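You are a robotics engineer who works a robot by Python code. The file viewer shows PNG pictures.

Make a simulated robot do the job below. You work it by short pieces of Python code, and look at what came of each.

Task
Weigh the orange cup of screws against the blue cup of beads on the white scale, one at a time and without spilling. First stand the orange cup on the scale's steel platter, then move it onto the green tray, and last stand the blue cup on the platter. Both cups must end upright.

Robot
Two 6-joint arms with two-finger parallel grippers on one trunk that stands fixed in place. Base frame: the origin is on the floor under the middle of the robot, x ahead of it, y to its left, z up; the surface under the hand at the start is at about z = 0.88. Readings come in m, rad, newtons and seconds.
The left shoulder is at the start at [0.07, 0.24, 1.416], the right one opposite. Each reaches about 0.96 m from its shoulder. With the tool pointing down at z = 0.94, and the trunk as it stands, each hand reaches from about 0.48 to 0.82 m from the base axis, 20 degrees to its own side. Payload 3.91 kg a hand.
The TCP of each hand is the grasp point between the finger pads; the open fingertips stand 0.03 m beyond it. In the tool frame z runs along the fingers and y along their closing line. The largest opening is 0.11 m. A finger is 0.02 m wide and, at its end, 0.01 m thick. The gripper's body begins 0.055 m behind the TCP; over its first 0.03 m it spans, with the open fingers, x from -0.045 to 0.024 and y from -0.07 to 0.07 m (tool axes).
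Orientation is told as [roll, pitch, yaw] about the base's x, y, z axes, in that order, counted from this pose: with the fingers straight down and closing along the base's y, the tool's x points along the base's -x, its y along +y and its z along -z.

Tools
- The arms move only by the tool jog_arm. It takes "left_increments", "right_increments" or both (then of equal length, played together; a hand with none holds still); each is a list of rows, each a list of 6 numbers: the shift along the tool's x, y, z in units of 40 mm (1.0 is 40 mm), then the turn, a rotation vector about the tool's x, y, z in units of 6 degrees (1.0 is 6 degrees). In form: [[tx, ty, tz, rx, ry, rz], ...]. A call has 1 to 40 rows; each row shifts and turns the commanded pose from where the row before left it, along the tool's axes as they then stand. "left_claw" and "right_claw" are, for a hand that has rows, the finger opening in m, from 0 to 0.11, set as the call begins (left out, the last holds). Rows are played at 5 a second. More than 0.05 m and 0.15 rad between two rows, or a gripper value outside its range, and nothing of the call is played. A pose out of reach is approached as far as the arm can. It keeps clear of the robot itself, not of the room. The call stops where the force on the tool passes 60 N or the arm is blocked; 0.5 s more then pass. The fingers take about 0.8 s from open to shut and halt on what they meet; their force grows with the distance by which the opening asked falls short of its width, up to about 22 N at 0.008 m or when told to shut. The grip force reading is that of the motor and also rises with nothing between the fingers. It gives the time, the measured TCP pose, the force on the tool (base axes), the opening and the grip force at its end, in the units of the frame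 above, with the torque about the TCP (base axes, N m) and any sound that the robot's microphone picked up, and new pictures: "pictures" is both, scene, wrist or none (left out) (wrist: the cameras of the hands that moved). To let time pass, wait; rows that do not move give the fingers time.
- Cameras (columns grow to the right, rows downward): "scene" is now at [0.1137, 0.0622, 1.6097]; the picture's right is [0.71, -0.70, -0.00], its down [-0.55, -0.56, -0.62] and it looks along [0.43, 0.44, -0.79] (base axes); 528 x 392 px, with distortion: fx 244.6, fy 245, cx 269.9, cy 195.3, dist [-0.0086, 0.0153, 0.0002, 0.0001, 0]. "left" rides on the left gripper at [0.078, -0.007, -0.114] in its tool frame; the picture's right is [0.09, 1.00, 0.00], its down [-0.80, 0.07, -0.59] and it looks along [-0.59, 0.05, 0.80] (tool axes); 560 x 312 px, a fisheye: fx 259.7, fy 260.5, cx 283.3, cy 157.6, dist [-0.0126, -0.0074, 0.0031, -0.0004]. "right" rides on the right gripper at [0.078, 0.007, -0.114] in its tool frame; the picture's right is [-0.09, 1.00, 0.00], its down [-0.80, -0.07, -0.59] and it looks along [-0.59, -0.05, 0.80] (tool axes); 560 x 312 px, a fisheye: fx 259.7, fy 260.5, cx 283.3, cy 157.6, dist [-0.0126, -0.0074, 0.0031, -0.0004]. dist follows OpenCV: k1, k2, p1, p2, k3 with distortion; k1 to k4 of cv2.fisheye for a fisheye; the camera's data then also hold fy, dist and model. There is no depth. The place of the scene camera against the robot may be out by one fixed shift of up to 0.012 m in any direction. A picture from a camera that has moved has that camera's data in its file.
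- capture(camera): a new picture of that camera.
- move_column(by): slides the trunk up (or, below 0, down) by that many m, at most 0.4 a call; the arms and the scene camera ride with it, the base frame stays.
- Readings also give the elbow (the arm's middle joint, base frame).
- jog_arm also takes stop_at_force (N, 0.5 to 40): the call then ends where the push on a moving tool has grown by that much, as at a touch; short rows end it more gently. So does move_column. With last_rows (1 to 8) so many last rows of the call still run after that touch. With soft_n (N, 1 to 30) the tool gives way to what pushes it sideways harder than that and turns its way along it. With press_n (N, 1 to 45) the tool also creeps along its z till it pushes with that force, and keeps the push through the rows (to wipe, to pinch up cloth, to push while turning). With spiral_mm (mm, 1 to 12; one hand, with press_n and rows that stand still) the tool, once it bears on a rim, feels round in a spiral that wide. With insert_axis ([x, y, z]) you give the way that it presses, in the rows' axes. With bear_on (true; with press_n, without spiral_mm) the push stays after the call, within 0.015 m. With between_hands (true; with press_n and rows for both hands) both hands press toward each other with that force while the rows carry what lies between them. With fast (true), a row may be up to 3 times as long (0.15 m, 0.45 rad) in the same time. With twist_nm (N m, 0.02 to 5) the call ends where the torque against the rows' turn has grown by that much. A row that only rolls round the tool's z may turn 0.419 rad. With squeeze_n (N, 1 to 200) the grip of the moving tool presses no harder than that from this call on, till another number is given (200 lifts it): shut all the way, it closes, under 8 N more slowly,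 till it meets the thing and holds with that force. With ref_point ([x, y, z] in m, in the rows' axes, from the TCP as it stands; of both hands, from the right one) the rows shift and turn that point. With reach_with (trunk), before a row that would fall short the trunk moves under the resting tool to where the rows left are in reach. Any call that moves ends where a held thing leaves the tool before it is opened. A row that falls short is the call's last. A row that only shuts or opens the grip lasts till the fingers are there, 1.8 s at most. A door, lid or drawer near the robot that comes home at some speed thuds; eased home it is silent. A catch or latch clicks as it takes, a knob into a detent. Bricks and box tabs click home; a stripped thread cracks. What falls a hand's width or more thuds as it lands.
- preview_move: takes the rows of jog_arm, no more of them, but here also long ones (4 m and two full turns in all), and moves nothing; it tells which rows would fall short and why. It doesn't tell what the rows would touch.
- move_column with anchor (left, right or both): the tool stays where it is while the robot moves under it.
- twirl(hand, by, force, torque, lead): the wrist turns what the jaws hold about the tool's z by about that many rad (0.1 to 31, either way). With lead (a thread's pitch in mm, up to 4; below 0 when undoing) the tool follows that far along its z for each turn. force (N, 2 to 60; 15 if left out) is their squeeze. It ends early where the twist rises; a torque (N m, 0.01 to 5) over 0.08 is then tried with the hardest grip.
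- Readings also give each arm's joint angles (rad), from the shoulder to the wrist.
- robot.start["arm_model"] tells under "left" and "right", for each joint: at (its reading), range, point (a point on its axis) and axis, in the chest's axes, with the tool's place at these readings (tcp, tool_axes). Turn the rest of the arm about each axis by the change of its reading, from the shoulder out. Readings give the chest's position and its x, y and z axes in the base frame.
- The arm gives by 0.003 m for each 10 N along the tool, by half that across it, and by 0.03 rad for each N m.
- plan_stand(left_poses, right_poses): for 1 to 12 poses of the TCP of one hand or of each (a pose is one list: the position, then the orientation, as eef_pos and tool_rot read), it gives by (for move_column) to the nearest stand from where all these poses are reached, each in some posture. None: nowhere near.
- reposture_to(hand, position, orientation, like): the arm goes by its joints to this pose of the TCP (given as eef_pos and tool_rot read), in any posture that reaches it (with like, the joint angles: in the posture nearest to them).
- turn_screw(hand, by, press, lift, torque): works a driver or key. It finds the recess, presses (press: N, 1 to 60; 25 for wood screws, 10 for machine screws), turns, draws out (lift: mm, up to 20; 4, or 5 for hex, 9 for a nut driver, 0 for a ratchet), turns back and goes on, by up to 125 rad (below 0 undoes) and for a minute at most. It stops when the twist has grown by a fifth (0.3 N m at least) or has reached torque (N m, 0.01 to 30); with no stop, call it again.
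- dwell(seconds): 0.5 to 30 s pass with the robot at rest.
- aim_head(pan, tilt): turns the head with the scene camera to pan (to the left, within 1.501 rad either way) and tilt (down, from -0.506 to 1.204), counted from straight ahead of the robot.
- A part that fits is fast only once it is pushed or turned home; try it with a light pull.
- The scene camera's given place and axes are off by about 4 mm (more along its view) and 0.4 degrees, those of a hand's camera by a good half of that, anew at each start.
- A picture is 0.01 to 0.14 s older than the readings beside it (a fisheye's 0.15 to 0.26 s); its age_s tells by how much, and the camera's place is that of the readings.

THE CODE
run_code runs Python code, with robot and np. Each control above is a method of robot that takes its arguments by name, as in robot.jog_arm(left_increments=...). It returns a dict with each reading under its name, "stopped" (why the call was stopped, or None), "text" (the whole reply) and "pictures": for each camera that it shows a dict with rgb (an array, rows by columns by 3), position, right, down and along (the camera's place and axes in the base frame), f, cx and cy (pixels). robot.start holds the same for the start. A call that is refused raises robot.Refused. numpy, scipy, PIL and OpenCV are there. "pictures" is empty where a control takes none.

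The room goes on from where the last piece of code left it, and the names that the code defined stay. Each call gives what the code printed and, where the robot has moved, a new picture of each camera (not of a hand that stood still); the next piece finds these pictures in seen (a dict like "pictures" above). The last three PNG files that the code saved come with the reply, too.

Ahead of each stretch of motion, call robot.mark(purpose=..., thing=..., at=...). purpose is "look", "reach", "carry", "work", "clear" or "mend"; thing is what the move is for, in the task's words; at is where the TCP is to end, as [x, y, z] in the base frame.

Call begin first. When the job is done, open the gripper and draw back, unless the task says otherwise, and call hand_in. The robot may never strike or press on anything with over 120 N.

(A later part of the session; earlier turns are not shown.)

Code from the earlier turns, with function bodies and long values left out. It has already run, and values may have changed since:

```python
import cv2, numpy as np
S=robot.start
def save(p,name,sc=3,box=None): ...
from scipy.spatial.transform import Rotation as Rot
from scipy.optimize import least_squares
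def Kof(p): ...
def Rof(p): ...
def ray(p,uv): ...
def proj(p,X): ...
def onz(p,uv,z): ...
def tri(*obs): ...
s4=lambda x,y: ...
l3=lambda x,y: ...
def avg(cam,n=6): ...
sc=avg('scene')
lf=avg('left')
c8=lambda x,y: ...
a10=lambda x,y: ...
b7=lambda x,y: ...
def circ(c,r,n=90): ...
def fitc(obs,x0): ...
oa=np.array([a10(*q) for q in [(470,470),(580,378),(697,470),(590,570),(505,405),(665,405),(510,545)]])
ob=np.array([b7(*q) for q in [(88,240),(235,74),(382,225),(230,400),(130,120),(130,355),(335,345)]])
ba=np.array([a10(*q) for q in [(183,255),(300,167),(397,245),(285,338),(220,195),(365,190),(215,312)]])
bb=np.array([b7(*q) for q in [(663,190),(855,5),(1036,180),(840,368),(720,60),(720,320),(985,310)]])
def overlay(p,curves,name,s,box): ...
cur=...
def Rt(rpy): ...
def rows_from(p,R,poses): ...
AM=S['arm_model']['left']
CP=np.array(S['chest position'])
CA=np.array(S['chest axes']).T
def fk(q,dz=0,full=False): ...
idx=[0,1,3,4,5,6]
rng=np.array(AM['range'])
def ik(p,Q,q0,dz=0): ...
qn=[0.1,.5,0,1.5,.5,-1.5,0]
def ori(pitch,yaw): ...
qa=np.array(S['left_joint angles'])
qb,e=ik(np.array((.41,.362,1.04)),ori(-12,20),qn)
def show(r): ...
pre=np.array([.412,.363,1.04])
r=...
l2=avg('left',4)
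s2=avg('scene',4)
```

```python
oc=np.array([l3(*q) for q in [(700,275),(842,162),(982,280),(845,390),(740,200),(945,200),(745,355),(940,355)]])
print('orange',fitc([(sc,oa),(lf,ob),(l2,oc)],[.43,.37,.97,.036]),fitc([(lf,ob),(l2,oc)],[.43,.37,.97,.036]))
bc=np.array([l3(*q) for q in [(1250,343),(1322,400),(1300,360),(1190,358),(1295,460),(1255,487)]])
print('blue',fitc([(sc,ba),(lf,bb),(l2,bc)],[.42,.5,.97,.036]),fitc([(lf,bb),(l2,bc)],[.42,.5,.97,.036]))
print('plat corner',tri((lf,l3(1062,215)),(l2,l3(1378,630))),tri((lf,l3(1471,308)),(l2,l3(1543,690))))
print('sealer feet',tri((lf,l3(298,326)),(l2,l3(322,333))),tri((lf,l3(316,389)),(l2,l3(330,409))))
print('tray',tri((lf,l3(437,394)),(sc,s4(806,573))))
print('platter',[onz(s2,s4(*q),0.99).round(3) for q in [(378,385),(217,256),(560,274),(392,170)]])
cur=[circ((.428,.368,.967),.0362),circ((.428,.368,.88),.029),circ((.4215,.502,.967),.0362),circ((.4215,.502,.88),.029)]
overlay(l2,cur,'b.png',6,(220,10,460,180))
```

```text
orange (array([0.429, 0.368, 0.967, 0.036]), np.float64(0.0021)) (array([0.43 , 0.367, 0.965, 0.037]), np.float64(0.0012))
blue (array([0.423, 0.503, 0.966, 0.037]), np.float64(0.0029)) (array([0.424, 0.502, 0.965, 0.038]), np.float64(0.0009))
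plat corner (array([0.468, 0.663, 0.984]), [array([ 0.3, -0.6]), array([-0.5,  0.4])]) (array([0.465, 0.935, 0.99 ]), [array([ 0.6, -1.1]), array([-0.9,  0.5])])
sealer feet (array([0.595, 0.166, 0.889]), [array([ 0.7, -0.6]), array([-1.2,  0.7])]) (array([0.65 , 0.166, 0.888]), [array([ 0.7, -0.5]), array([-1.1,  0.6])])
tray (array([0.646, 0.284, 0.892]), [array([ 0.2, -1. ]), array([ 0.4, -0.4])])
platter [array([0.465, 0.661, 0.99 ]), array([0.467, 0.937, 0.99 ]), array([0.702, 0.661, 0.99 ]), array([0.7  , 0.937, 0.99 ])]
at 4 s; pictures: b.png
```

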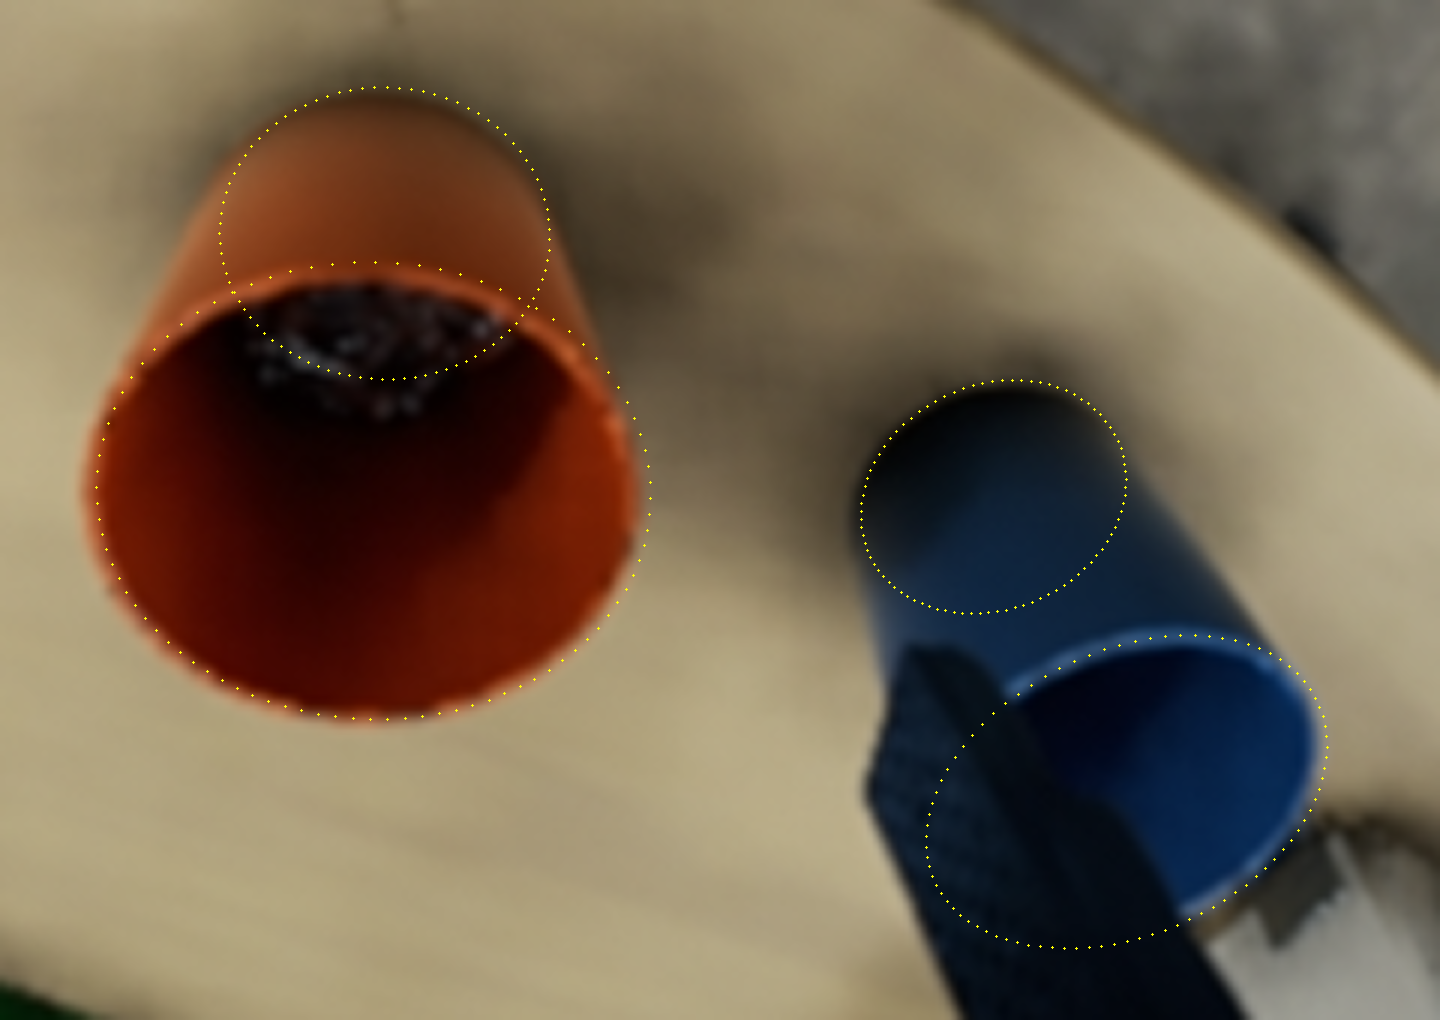

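```python
from scipy.interpolate import PchipInterpolator
from scipy.special import comb
CMD={'p':pre.copy(),'yaw':20.}
PITCH=-12
def ease(n):
    s=np.arange(1,n+1)/n;return .5-.5*np.cos(np.pi*s)
def plan(ctrl,yaw,n):
    # Bezier curve through control points, eased by arc length
    P=np.array([CMD['p']]+[np.array(c,float) for c in ctrl]);k=len(P)-1
    t=np.linspace(0,1,400);B=np.array([comb(k,i)*t**i*(1-t)**(k-i) for i in range(k+1)]).T@P
    L=np.r_[0,np.cumsum(np.linalg.norm(np.diff(B,axis=0),axis=1))];s=ease(n)
    pts=np.c_[[np.interp(s*L[-1],L,B[:,i]) for i in range(3)]].T
    return [(p,CMD['yaw']+(yaw-CMD['yaw'])*u) for p,u in zip(pts,s)]
def torows(pl): return rows_from(CMD['p'],ori(PITCH,CMD['yaw']),[(p,ori(PITCH,y)) for p,y in pl])
def brief(r):
    print({k:r[k] for k in ['t','stopped','left_eef_pos','left_tool_rot','left_ft_force','left_torque','left_gripper_width','left_finger_force']})
    for l in r['text'].split('\n'):
        if any(w in l for w in ['sound','heard','short','stop']): print('  >',l)
def go(pl,**kw):
    r=robot.jog_arm(left_increments=torows(pl),**kw)
    CMD['p']=np.array(pl[-1][0]);CMD['yaw']=pl[-1][1]
    if r['stopped']: CMD['p']=np.array(r['left_eef_pos'])
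    brief(r);return r
Z=[[0.]*6]
g=np.array([.4315,.368,.948])
pl=plan([g],20,7)
print(robot.preview_move(left_increments=torows(pl))['text'])
robot.mark(purpose="reach",thing="orange cup of screws",at=g.tolist())
r=go(pl)
if not r['stopped'] and np.linalg.norm(np.array(r['left_eef_pos'])-g)<.004:
    r=robot.jog_arm(left_increments=Z*3,left_claw=0.0,squeeze_n=14);brief(r)
```

```text
every row is in reach
{'t': 6.0, 'stopped': None, 'left_eef_pos': [0.4315, 0.3681, 0.9465], 'left_tool_rot': [0.002, -0.205, 0.344], 'left_ft_force': [-0.2, 0.0, 0.0], 'left_torque': [-0.01, 0.01, 0.0], 'left_gripper_width': 0.1098, 'left_finger_force': 0.1}
{'t': 8.1, 'stopped': None, 'left_eef_pos': [0.4315, 0.3683, 0.946], 'left_tool_rot': [0.003, -0.205, 0.348], 'left_ft_force': [-0.7, 0.5, 0.5], 'left_torque': [0.09, 0.04, -0.01], 'left_gripper_width': 0.0731, 'left_finger_force': 12.5}
at 8 s; pictures: scene, left
```

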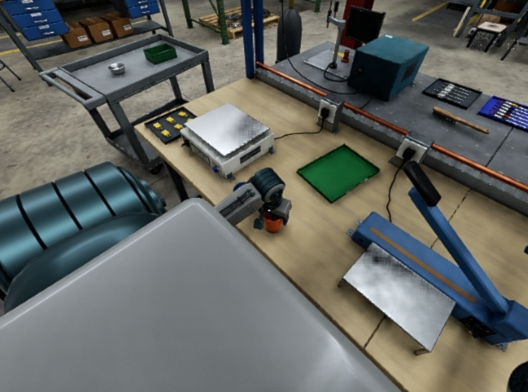

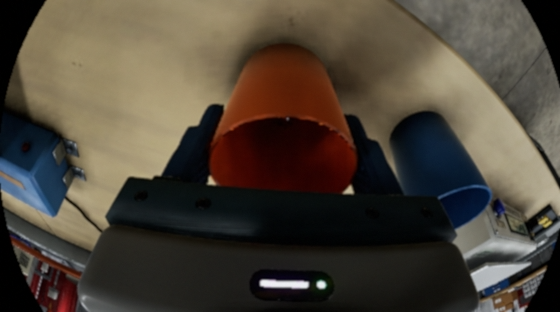

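```python
lg=avg('left',3)
def check(pl,q0,obst=[(.423,.503)]):
    q=np.array(q0)
    for p,y in pl:
        q,e=ik(p,ori(PITCH,y),q)
        print(p,round(y),'bottom',round(p[2]-.066,3),'d',[round(np.hypot(p[0]-o[0],p[1]-o[1]),3) for o in obst],q,round(e,4))
pl=plan([(.4315,.368,1.07),(.47,.37,1.13),(.57,.70,1.13),(.583,.797,1.13),(.583,.797,1.068)],45,22)
check(pl,r['left_joint angles'])
print(robot.preview_move(left_increments=torows(pl))['text'])
```

```text
[0.432 0.368 0.951] 20 bottom 0.885 d [np.float64(0.135)] [-0.107  0.439  0.     2.028  0.35  -1.697  0.526] 0.0
[0.432 0.368 0.96 ] 21 bottom 0.894 d [np.float64(0.135)] [-0.1    0.448  0.     2.045  0.359 -1.719  0.541] 0.0
[0.432 0.368 0.974] 21 bottom 0.908 d [np.float64(0.135)] [-0.085  0.464  0.     2.07   0.376 -1.756  0.567] 0.0
[0.434 0.37  0.993] 22 bottom 0.927 d [np.float64(0.134)] [-0.061  0.487  0.     2.1    0.404 -1.804  0.603] 0.0
[0.438 0.374 1.017] 23 bottom 0.951 d [np.float64(0.13)] [-0.024  0.524  0.     2.125  0.449 -1.857  0.649] 0.0
[0.446 0.386 1.042] 24 bottom 0.976 d [np.float64(0.119)] [ 0.023  0.584  0.     2.133  0.52  -1.897  0.703] 0.0
[0.457 0.407 1.065] 26 bottom 0.999 d [np.float64(0.102)] [ 0.07   0.667  0.     2.112  0.609 -1.904  0.753] 0.0
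[0.47  0.435 1.082] 27 bottom 1.016 d [np.float64(0.083)] [ 0.109  0.758  0.     2.063  0.699 -1.879  0.785] 0.0
[0.484 0.468 1.095] 29 bottom 1.029 d [np.float64(0.07)] [ 0.141  0.841  0.     1.993  0.773 -1.838  0.792] 0.0
[0.498 0.505 1.105] 31 bottom 1.039 d [np.float64(0.075)] [ 0.172  0.907  0.     1.906  0.827 -1.794  0.772] 0.0
[0.512 0.543 1.112] 32 bottom 1.046 d [np.float64(0.097)] [ 0.207  0.952  0.     1.806  0.859 -1.756  0.732] 0.0
[0.525 0.581 1.116] 34 bottom 1.05 d [np.float64(0.128)] [ 0.251  0.975  0.     1.696  0.869 -1.729  0.674] 0.0
[0.537 0.619 1.118] 36 bottom 1.052 d [np.float64(0.162)] [ 0.307  0.981  0.     1.576  0.858 -1.709  0.605] 0.0
[0.548 0.656 1.119] 38 bottom 1.053 d [np.float64(0.197)] [ 0.372  0.974  0.     1.449  0.829 -1.693  0.529] 0.0
[0.557 0.69  1.118] 39 bottom 1.052 d [np.float64(0.231)] [ 0.445  0.96   0.     1.318  0.787 -1.674  0.451] 0.0
[0.566 0.722 1.115] 41 bottom 1.049 d [np.float64(0.261)] [ 0.522  0.941  0.     1.184  0.735 -1.649  0.374] 0.0
[0.573 0.75  1.11 ] 42 bottom 1.044 d [np.float64(0.288)] [ 0.6    0.922  0.     1.05   0.681 -1.615  0.302] 0.0
[0.578 0.772 1.102] 43 bottom 1.036 d [np.float64(0.311)] [ 0.672  0.903  0.     0.921  0.628 -1.572  0.239] 0.0
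[0.581 0.788 1.092] 44 bottom 1.026 d [np.float64(0.326)] [ 0.728  0.886  0.     0.812  0.585 -1.524  0.193] 0.0
[0.583 0.795 1.079] 44 bottom 1.013 d [np.float64(0.333)] [ 0.754  0.874  0.     0.745  0.562 -1.485  0.172] 0.0
[0.583 0.797 1.071] 45 bottom 1.005 d [np.float64(0.335)] [ 0.758  0.867  0.     0.719  0.555 -1.464  0.169] 0.0
[0.583 0.797 1.068] 45 bottom 1.002 d [np.float64(0.335)] [ 0.757  0.865  0.     0.713  0.553 -1.457  0.17 ] 0.0
every row is in reach
at 8 s; pictures: scene
```

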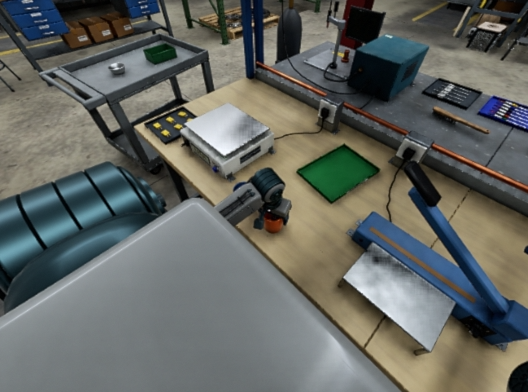

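```python
robot.mark(purpose="carry",thing="orange cup of screws",at=[.583,.797,1.052])
r=go(pl)
l3p=avg('left',3);s3=avg('scene',3)
save(l3p,'b.png',3);save(s3,'c.png',6,(160,80,300,200))
```

```text
{'t': 13.5, 'stopped': None, 'left_eef_pos': [0.5831, 0.7969, 1.0681], 'left_tool_rot': [0.002, -0.206, 0.786], 'left_ft_force': [-0.6, -0.6, 0.0], 'left_torque': [0.02, 0.01, 0.01], 'left_gripper_width': 0.0731, 'left_finger_force': 12.1}
at 14 s; pictures: scene, left, b.png, c.png
```

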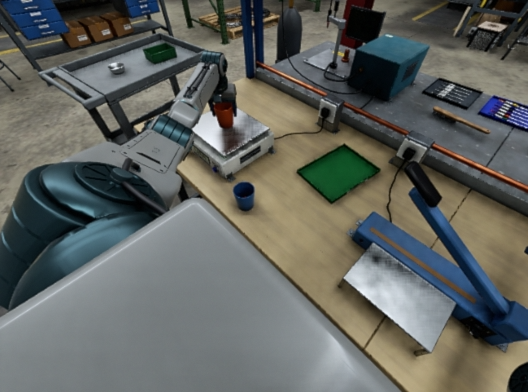

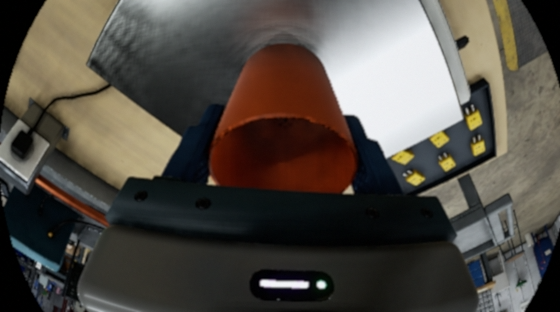

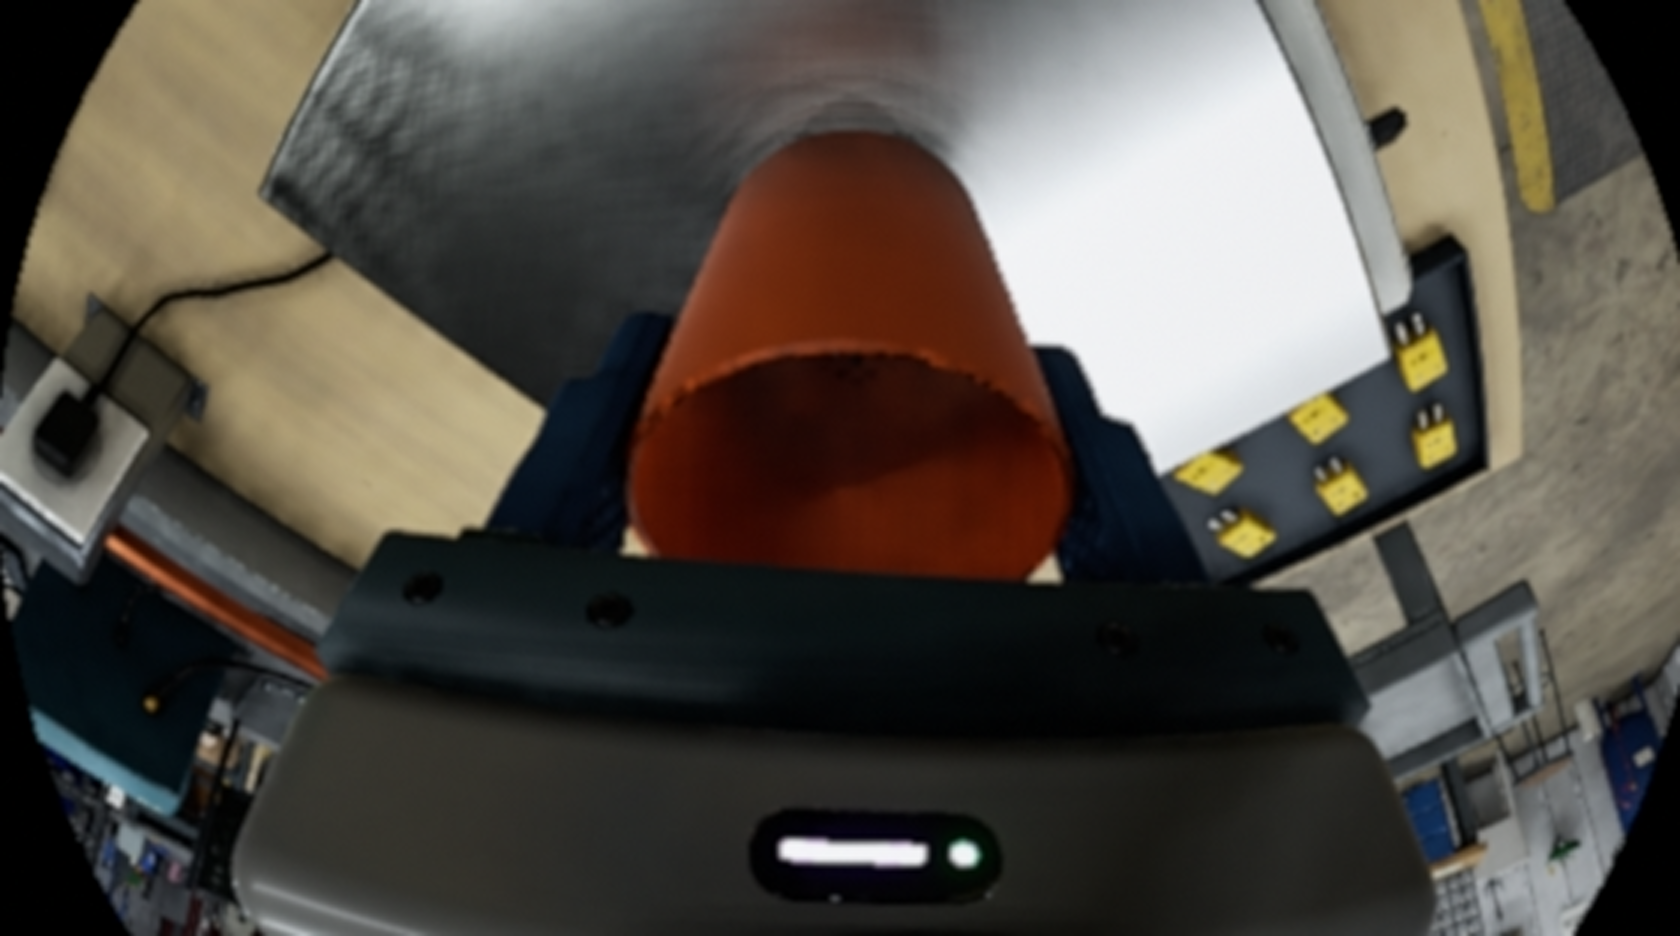

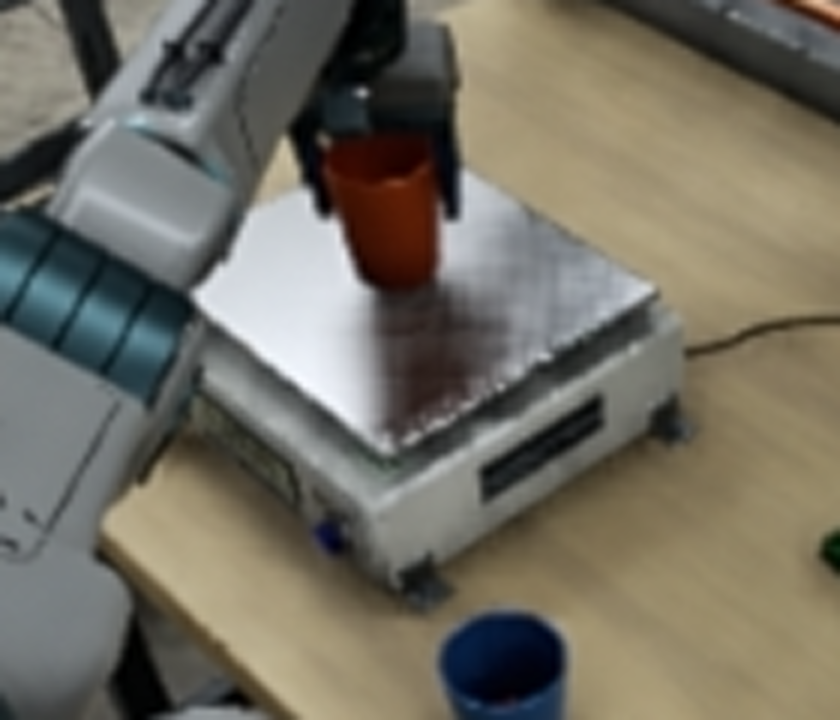

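```python
print('platter',tri((l3p,l3(1388,357)),(lf,l3(1471,308))),tri((l3p,l3(262,192)),(s2,s4(560,274))))
def down(d,step=.002):
    n=int(round(d/step));return [(CMD['p']-[0,0,step*(i+1)],CMD['yaw']) for i in range(n)]
r=go(down(.026),stop_at_force=2.5)
```

```text
platter (array([0.469, 0.938, 0.989]), [array([-0.5, -1.5]), array([0.6, 0.5])]) (array([0.703, 0.663, 0.988]), [array([ 0.1, -0.2]), array([ 0., -0.])])
{'t': 15.8, 'stopped': "stopped in row 9 (left hand): the force on the tool changed by as much as was asked; the commanded pose now lies on the row's line, as far along as the tool got", 'left_eef_pos': [0.5837, 0.7964, 1.0552], 'left_tool_rot': [0.003, -0.205, 0.786], 'left_ft_force': [0.3, 0.4, 1.9], 'left_torque': [0.04, 0.05, -0.03], 'left_gripper_width': 0.0731, 'left_finger_force': 12.2}
  > stopped in row 9 (left hand): the force on the tool changed by as much as was asked; the commanded pose now lies on the row's line, as far along as the tool got
at 16 s; pictures: scene, left
```

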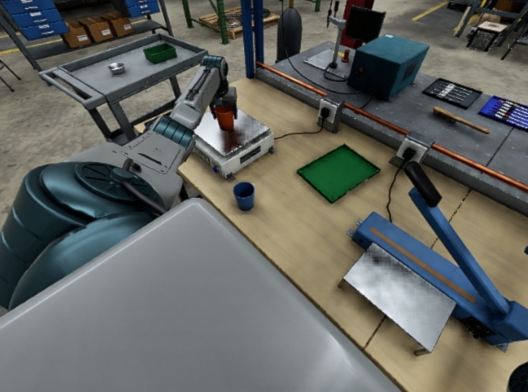

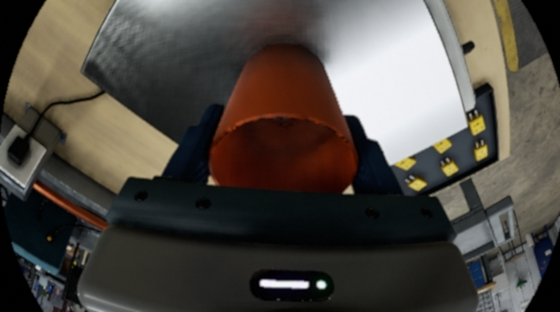

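```python
pplat=CMD['p'].copy()
tz=ori(PITCH,45)[:,2]
up=pplat-.055*tz
robot.mark(purpose="clear",thing="orange cup of screws",at=up.tolist())
r=robot.jog_arm(left_increments=Z,left_claw=0.11);brief(r)
if r['left_gripper_width']>.095:
    r=go(plan([up],45,4))
    r=robot.dwell(seconds=1.5);brief(r)
l4=avg('left',3);s4p=avg('scene',6)
cur=[circ((.5823,.795,1.075),.0365),circ((.5823,.795,.989),.029)]
overlay(l4,cur,'b.png',3,(0,0,560,312));save(s4p,'c.png',8,(165,80,290,190))
```

```text
{'t': 16.7, 'stopped': None, 'left_eef_pos': [0.584, 0.7963, 1.0549], 'left_tool_rot': [0.004, -0.204, 0.786], 'left_ft_force': [-0.5, -0.2, 0.8], 'left_torque': [-0.01, -0.03, -0.02], 'left_gripper_width': 0.1097, 'left_finger_force': 0.1}
{'t': 18.1, 'stopped': None, 'left_eef_pos': [0.5743, 0.7916, 1.1095], 'left_tool_rot': [0.004, -0.204, 0.786], 'left_ft_force': [-0.2, -0.2, -0.7], 'left_torque': [0.0, 0.02, -0.01], 'left_gripper_width': 0.1097, 'left_finger_force': 0.1}
{'t': 19.6, 'stopped': None, 'left_eef_pos': [0.5743, 0.7913, 1.1092], 'left_tool_rot': [0.004, -0.204, 0.786], 'left_ft_force': [-0.5, -0.5, -0.7], 'left_torque': [0.03, -0.03, -0.01], 'left_gripper_width': 0.1097, 'left_finger_force': 0.1}
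at 20 s; pictures: scene, left, b.png, c.png
```

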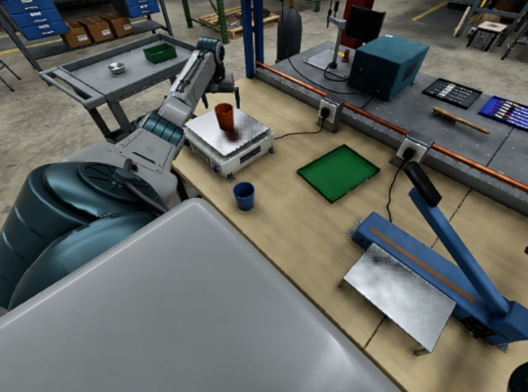

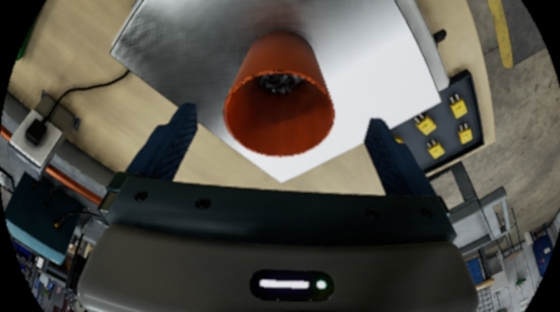

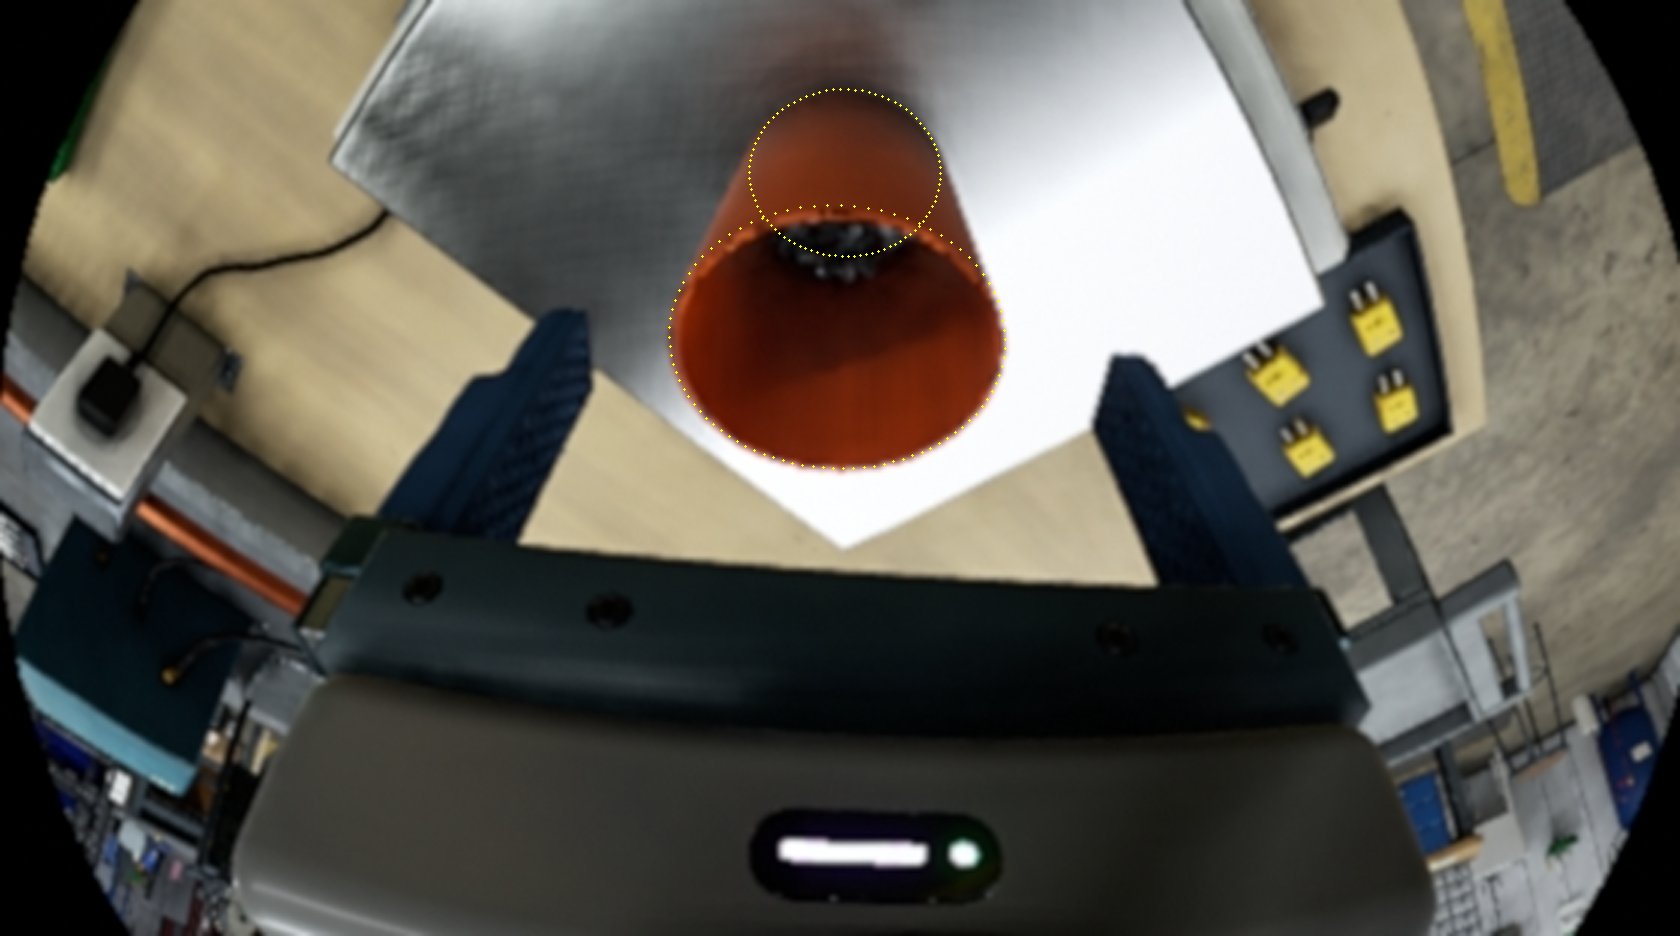

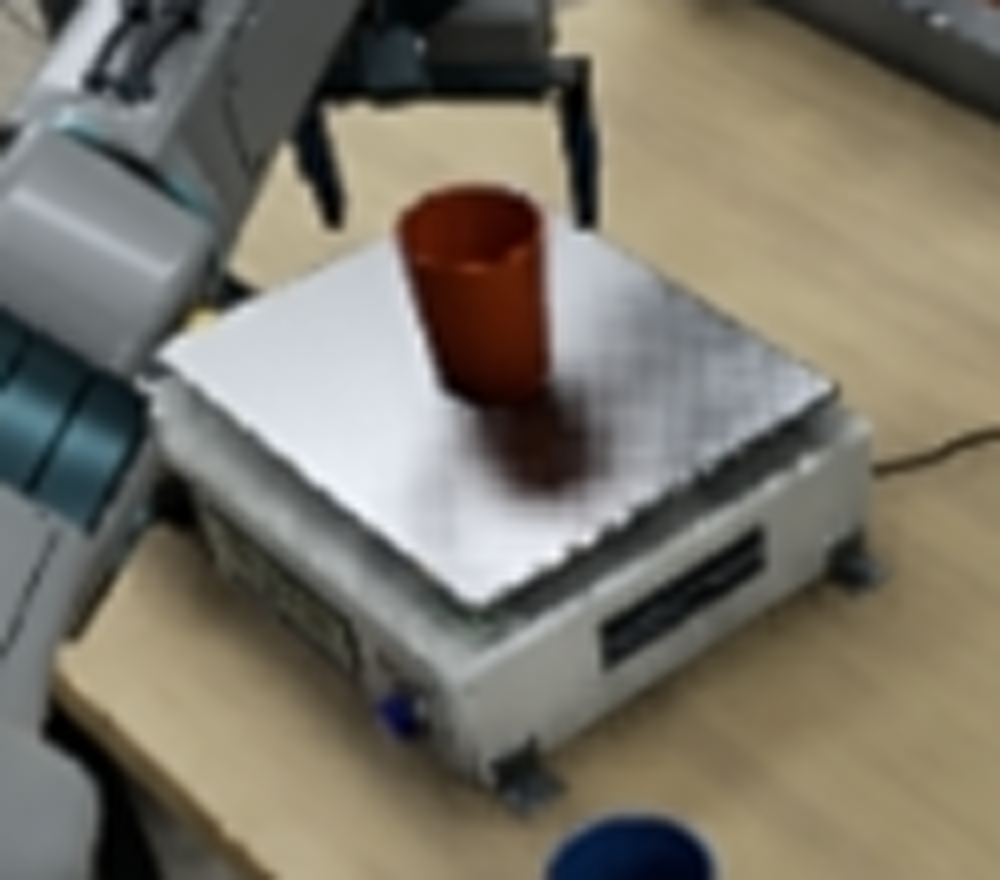

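```python
robot.mark(purpose="reach",thing="orange cup of screws",at=pplat.tolist())
r=go(plan([pplat+[0,0,.001]],45,5))
r=robot.jog_arm(left_increments=Z*2,left_claw=0.0,squeeze_n=14);brief(r)
tr=np.array([.787,.364,.966])
pl=plan([CMD['p']+[0,0,.07],(.63,.70,1.12),(.77,.40,1.11),(.787,.364,1.05),tr],10,21)
check(pl,r['left_joint angles'])
print(robot.preview_move(left_increments=torows(pl))['text'])
```

```text
{'t': 21.1, 'stopped': None, 'left_eef_pos': [0.5821, 0.7966, 1.057], 'left_tool_rot': [0.004, -0.204, 0.786], 'left_ft_force': [0.3, -0.3, 0.3], 'left_torque': [0.04, -0.05, -0.02], 'left_gripper_width': 0.1097, 'left_finger_force': 0.1}
{'t': 23.4, 'stopped': None, 'left_eef_pos': [0.5824, 0.7963, 1.0557], 'left_tool_rot': [0.003, -0.208, 0.784], 'left_ft_force': [-0.1, 0.5, 0.3], 'left_torque': [-0.04, 0.05, 0.06], 'left_gripper_width': 0.0729, 'left_finger_force': 13.2}
[0.584 0.796 1.059] 45 bottom 0.993 d [np.float64(0.334)] [ 0.756  0.857  0.     0.696  0.55  -1.439  0.162] 0.0
[0.584 0.795 1.069] 44 bottom 1.003 d [np.float64(0.334)] [ 0.756  0.863  0.     0.719  0.555 -1.46   0.16 ] 0.0
[0.588 0.788 1.082] 43 bottom 1.016 d [np.float64(0.329)] [ 0.753  0.867  0.     0.765  0.561 -1.497  0.166] 0.0
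[0.595 0.772 1.094] 42 bottom 1.028 d [np.float64(0.32)] [ 0.744  0.859  0.     0.829  0.563 -1.54   0.183] 0.0
[0.606 0.75  1.102] 40 bottom 1.036 d [np.float64(0.307)] [ 0.734  0.84   0.     0.896  0.558 -1.581  0.203] 0.0
[0.619 0.722 1.106] 38 bottom 1.04 d [np.float64(0.294)] [ 0.728  0.808  0.     0.96   0.544 -1.619  0.221] 0.0
[0.634 0.69  1.108] 36 bottom 1.042 d [np.float64(0.282)] [ 0.728  0.765  0.     1.015  0.519 -1.652  0.233] 0.0
[0.65  0.656 1.108] 34 bottom 1.042 d [np.float64(0.274)] [ 0.733  0.711  0.     1.06   0.484 -1.682  0.239] 0.0
[0.667 0.619 1.106] 31 bottom 1.04 d [np.float64(0.271)] [ 0.743  0.649  0.     1.093  0.44  -1.705  0.237] 0.0
[0.685 0.582 1.103] 29 bottom 1.037 d [np.float64(0.274)] [ 0.757  0.581  0.     1.111  0.389 -1.72   0.228] 0.0
[0.703 0.544 1.097] 26 bottom 1.031 d [np.float64(0.283)] [ 0.773  0.51   0.     1.114  0.335 -1.725  0.213] 0.0
[0.72  0.506 1.09 ] 24 bottom 1.024 d [np.float64(0.297)] [ 0.79   0.438  0.     1.101  0.281 -1.718  0.195] 0.0
[0.737 0.471 1.08 ] 21 bottom 1.014 d [np.float64(0.316)] [ 0.807  0.37   0.     1.073  0.229 -1.698  0.176] 0.0
[0.752 0.438 1.068] 19 bottom 1.002 d [np.float64(0.336)] [ 0.824  0.308  0.     1.032  0.183 -1.666  0.157] 0.0
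[0.766 0.41  1.053] 17 bottom 0.987 d [np.float64(0.355)] [ 0.839  0.255  0.     0.977  0.146 -1.621  0.139] 0.0
[0.776 0.387 1.035] 15 bottom 0.969 d [np.float64(0.372)] [ 0.851  0.214  0.     0.913  0.118 -1.566  0.121] 0.0
[0.783 0.373 1.014] 13 bottom 0.948 d [np.float64(0.383)] [ 0.858  0.188  0.     0.846  0.102 -1.504  0.101] 0.0
[0.786 0.366 0.994] 12 bottom 0.928 d [np.float64(0.388)] [ 0.862  0.175  0.     0.787  0.097 -1.447  0.081] 0.0
[0.787 0.364 0.979] 11 bottom 0.913 d [np.float64(0.389)] [ 0.864  0.171  0.     0.741  0.097 -1.403  0.063] 0.0
[0.787 0.364 0.969] 10 bottom 0.903 d [np.float64(0.39)] [ 0.865  0.169  0.     0.713  0.099 -1.376  0.051] 0.0
[0.787 0.364 0.966] 10 bottom 0.9 d [np.float64(0.39)] [ 0.866  0.169  0.     0.703  0.099 -1.367  0.047] 0.0
every row is in reach
at 23 s; pictures: scene, left
```

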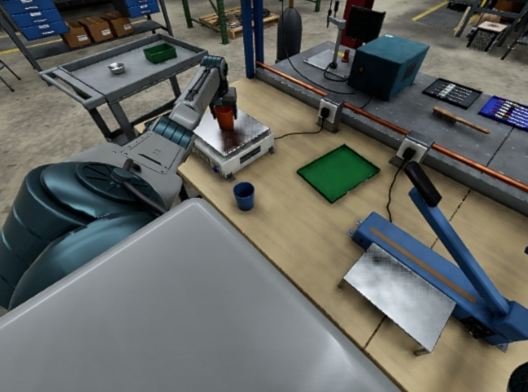

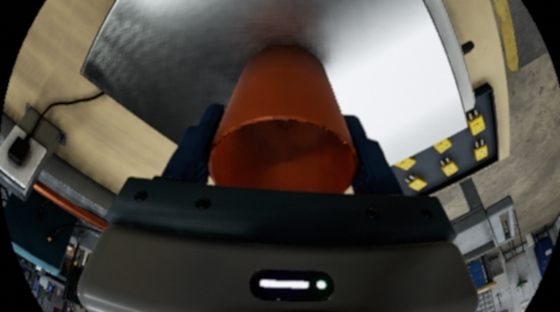

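```python
robot.mark(purpose="carry",thing="orange cup of screws",at=[.787,.364,.951])
r=go(pl)
if not r['stopped'] and np.linalg.norm(np.array(r['left_eef_pos'])-tr)<.006 and r['left_gripper_width']>.06:
    r=go(down(.026),stop_at_force=2.5)
l5=avg('left',3);s5=avg('scene',3)
save(l5,'b.png',3);save(s5,'c.png',6,(260,100,420,230))
```

```text
{'t': 28.7, 'stopped': None, 'left_eef_pos': [0.7866, 0.364, 0.9659], 'left_tool_rot': [0.002, -0.208, 0.175], 'left_ft_force': [0.4, 0.2, -0.3], 'left_torque': [-0.01, -0.02, 0.02], 'left_gripper_width': 0.0729, 'left_finger_force': 13.2}
{'t': 31.2, 'stopped': "stopped in row 10 (left hand): the force on the tool changed by as much as was asked; the commanded pose now lies on the row's line, as far along as the tool got", 'left_eef_pos': [0.7855, 0.364, 0.9498], 'left_tool_rot': [0.004, -0.208, 0.173], 'left_ft_force': [-0.1, 0.4, 1.0], 'left_torque': [0.0, -0.02, 0.0], 'left_gripper_width': 0.0729, 'left_finger_force': 12.3}
  > stopped in row 10 (left hand): the force on the tool changed by as much as was asked; the commanded pose now lies on the row's line, as far along as the tool got
at 31 s; pictures: scene, left, b.png, c.png
```

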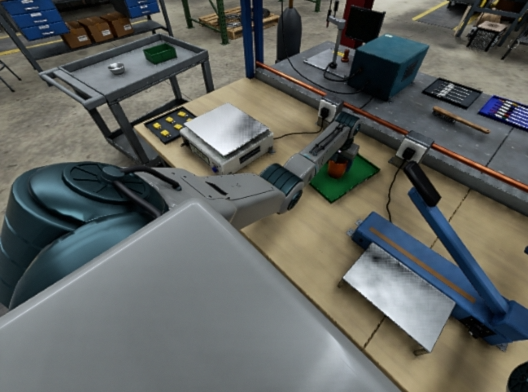

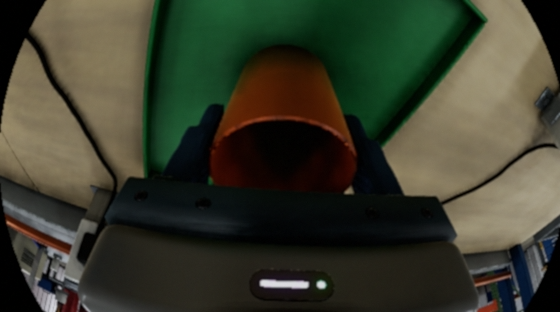

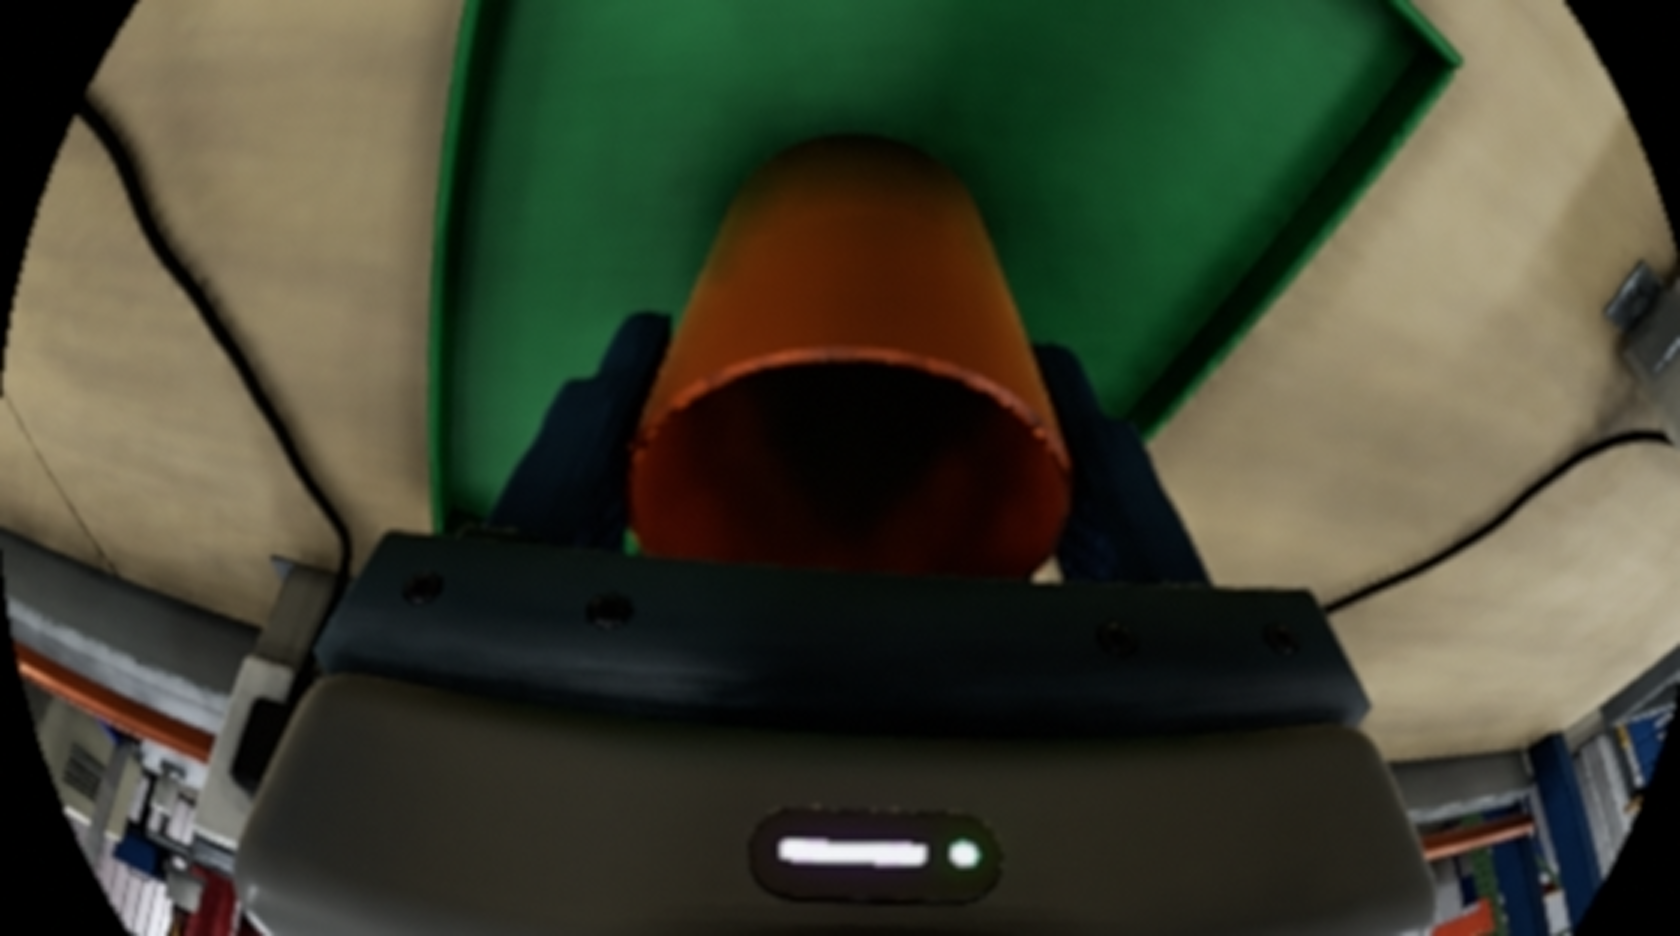

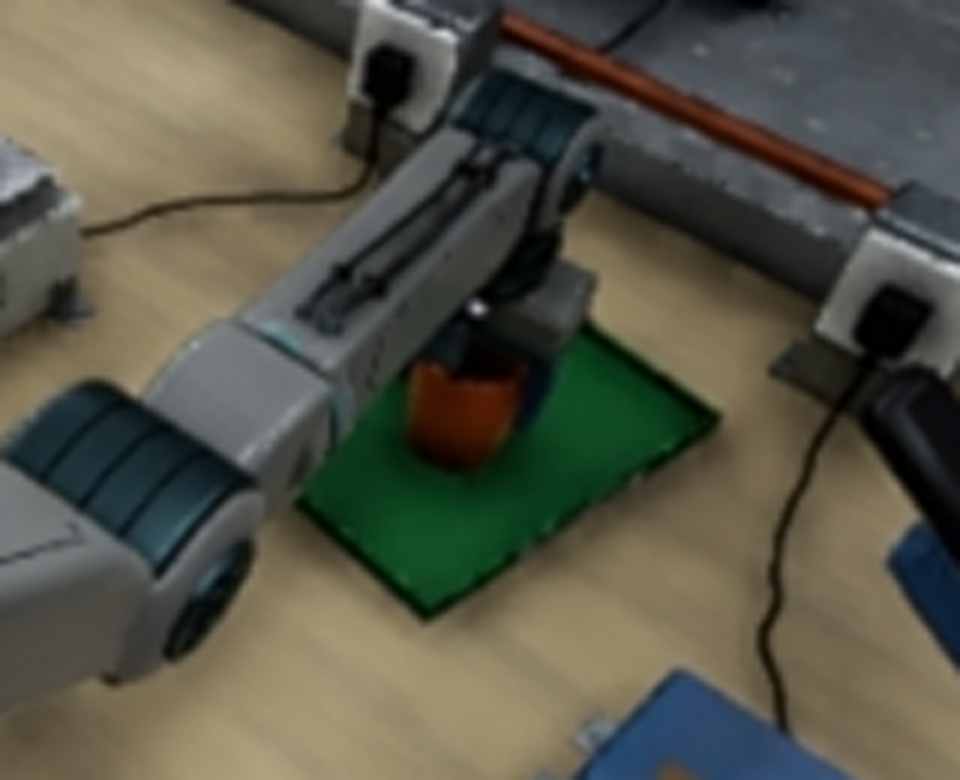

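```python
ptray=CMD['p'].copy()
robot.mark(purpose="clear",thing="orange cup of screws",at=(ptray-.07*ori(PITCH,10)[:,2]).tolist())
r=robot.jog_arm(left_increments=Z,left_claw=0.11);brief(r)
gb=np.array([.425,.503,.9485]);t10=ori(PITCH,10)[:,2];t35=ori(PITCH,35)[:,2]
pl=plan([ptray-.09*t10,ptray-.13*t10,(.6,.42,1.06),gb-.12*t35,gb-.12*t35,gb-.10*t35,gb],35,20)
check(pl,r['left_joint angles'],[(.784,.364),(.4235,.502)])
print(robot.preview_move(left_increments=torows(pl))['text'])
```

```text
{'t': 32.1, 'stopped': None, 'left_eef_pos': [0.7863, 0.3643, 0.9514], 'left_tool_rot': [0.002, -0.207, 0.173], 'left_ft_force': [0.0, 0.5, 0.7], 'left_torque': [-0.02, -0.01, -0.01], 'left_gripper_width': 0.1102, 'left_finger_force': 0.1}
[0.785 0.364 0.953] 10 bottom 0.887 d [np.float64(0.001), np.float64(0.387)] [ 0.86   0.167  0.     0.678  0.099 -1.336  0.049] 0.0
[0.783 0.364 0.963] 11 bottom 0.897 d [np.float64(0.001), np.float64(0.385)] [ 0.848  0.169  0.     0.727  0.099 -1.373  0.061] 0.0
[0.779 0.363 0.979] 11 bottom 0.913 d [np.float64(0.005), np.float64(0.381)] [ 0.832  0.172  0.     0.802  0.099 -1.432  0.079] 0.0
[0.771 0.364 0.999] 12 bottom 0.933 d [np.float64(0.013), np.float64(0.374)] [ 0.808  0.179  0.     0.902  0.103 -1.509  0.104] 0.0
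[0.755 0.367 1.021] 14 bottom 0.955 d [np.float64(0.029), np.float64(0.358)] [ 0.768  0.194  0.     1.035  0.115 -1.603  0.133] 0.0
[0.729 0.375 1.038] 15 bottom 0.972 d [np.float64(0.056), np.float64(0.331)] [ 0.707  0.223  0.     1.188  0.142 -1.696  0.169] 0.0
[0.696 0.386 1.049] 17 bottom 0.983 d [np.float64(0.091), np.float64(0.296)] [ 0.634  0.265  0.     1.338  0.184 -1.775  0.213] 0.0
[0.659 0.398 1.055] 19 bottom 0.989 d [np.float64(0.129), np.float64(0.258)] [ 0.554  0.32   0.     1.48   0.242 -1.837  0.271] 0.0
[0.62  0.412 1.059] 21 bottom 0.993 d [np.float64(0.17), np.float64(0.217)] [ 0.468  0.39   0.     1.611  0.318 -1.879  0.344] 0.0
[0.581 0.426 1.061] 22 bottom 0.995 d [np.float64(0.213), np.float64(0.175)] [ 0.375  0.476  0.     1.73   0.412 -1.898  0.435] 0.0
[0.541 0.44  1.062] 24 bottom 0.996 d [np.float64(0.255), np.float64(0.132)] [ 0.273  0.582  0.     1.836  0.521 -1.884  0.543] 0.0
[0.502 0.455 1.061] 26 bottom 0.995 d [np.float64(0.296), np.float64(0.092)] [ 0.158  0.708  0.     1.927  0.64  -1.831  0.664] 0.0
[0.465 0.468 1.058] 28 bottom 0.992 d [np.float64(0.335), np.float64(0.054)] [ 0.026  0.855  0.     2.001  0.755 -1.728  0.793] 0.0
[0.433 0.482 1.049] 30 bottom 0.983 d [np.float64(0.37), np.float64(0.022)] [-0.128  1.015  0.     2.051  0.848 -1.574  0.917] 0.0
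[0.415 0.492 1.026] 31 bottom 0.96 d [np.float64(0.39), np.float64(0.013)] [-0.232  1.067  0.     2.042  0.849 -1.459  0.965] 0.0
[0.417 0.497 0.999] 33 bottom 0.933 d [np.float64(0.391), np.float64(0.009)] [-0.228  0.989  0.     1.99   0.784 -1.455  0.925] 0.0
[0.42  0.499 0.977] 34 bottom 0.911 d [np.float64(0.388), np.float64(0.004)] [-0.213  0.92   0.     1.94   0.729 -1.455  0.887] 0.0
[0.423 0.501 0.961] 34 bottom 0.895 d [np.float64(0.387), np.float64(0.001)] [-0.201  0.874  0.     1.902  0.692 -1.449  0.861] 0.0
[0.424 0.503 0.952] 35 bottom 0.886 d [np.float64(0.385), np.float64(0.001)] [-0.194  0.848  0.     1.878  0.671 -1.444  0.846] 0.0
[0.425 0.503 0.949] 35 bottom 0.883 d [np.float64(0.385), np.float64(0.002)] [-0.191  0.839  0.     1.87   0.664 -1.442  0.841] 0.0
every row is in reach
at 32 s; pictures: scene, left
```

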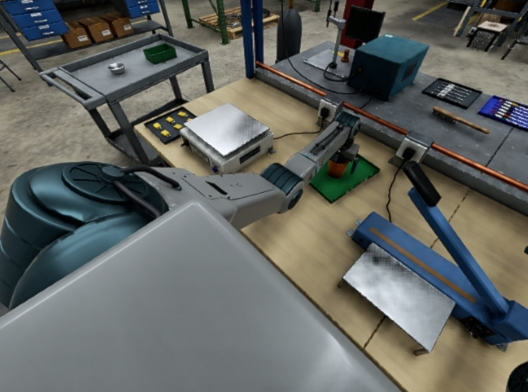

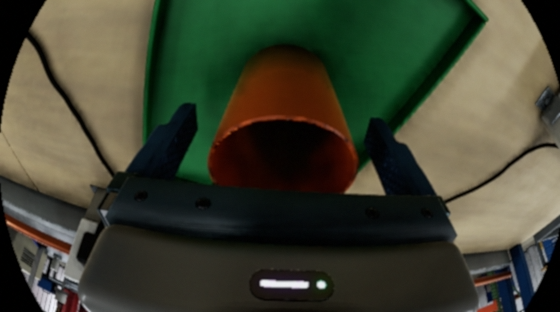

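```python
robot.mark(purpose="reach",thing="blue cup of beads",at=gb.tolist())
r=go(pl)
l6=avg('left',3);s6=avg('scene',3)
cur=[circ((.4235,.502,.966),.0365),circ((.4235,.502,.88),.029)]
overlay(l6,cur,'b.png',3,(0,0,560,312));save(s6,'c.png',4,(130,60,410,260))
```

```text
{'t': 37.0, 'stopped': None, 'left_eef_pos': [0.4259, 0.5043, 0.95], 'left_tool_rot': [-0.001, -0.212, 0.612], 'left_ft_force': [-0.2, -0.8, -0.3], 'left_torque': [0.0, 0.02, -0.01], 'left_gripper_width': 0.1102, 'left_finger_force': 0.0}
at 37 s; pictures: scene, left, b.png, c.png
```

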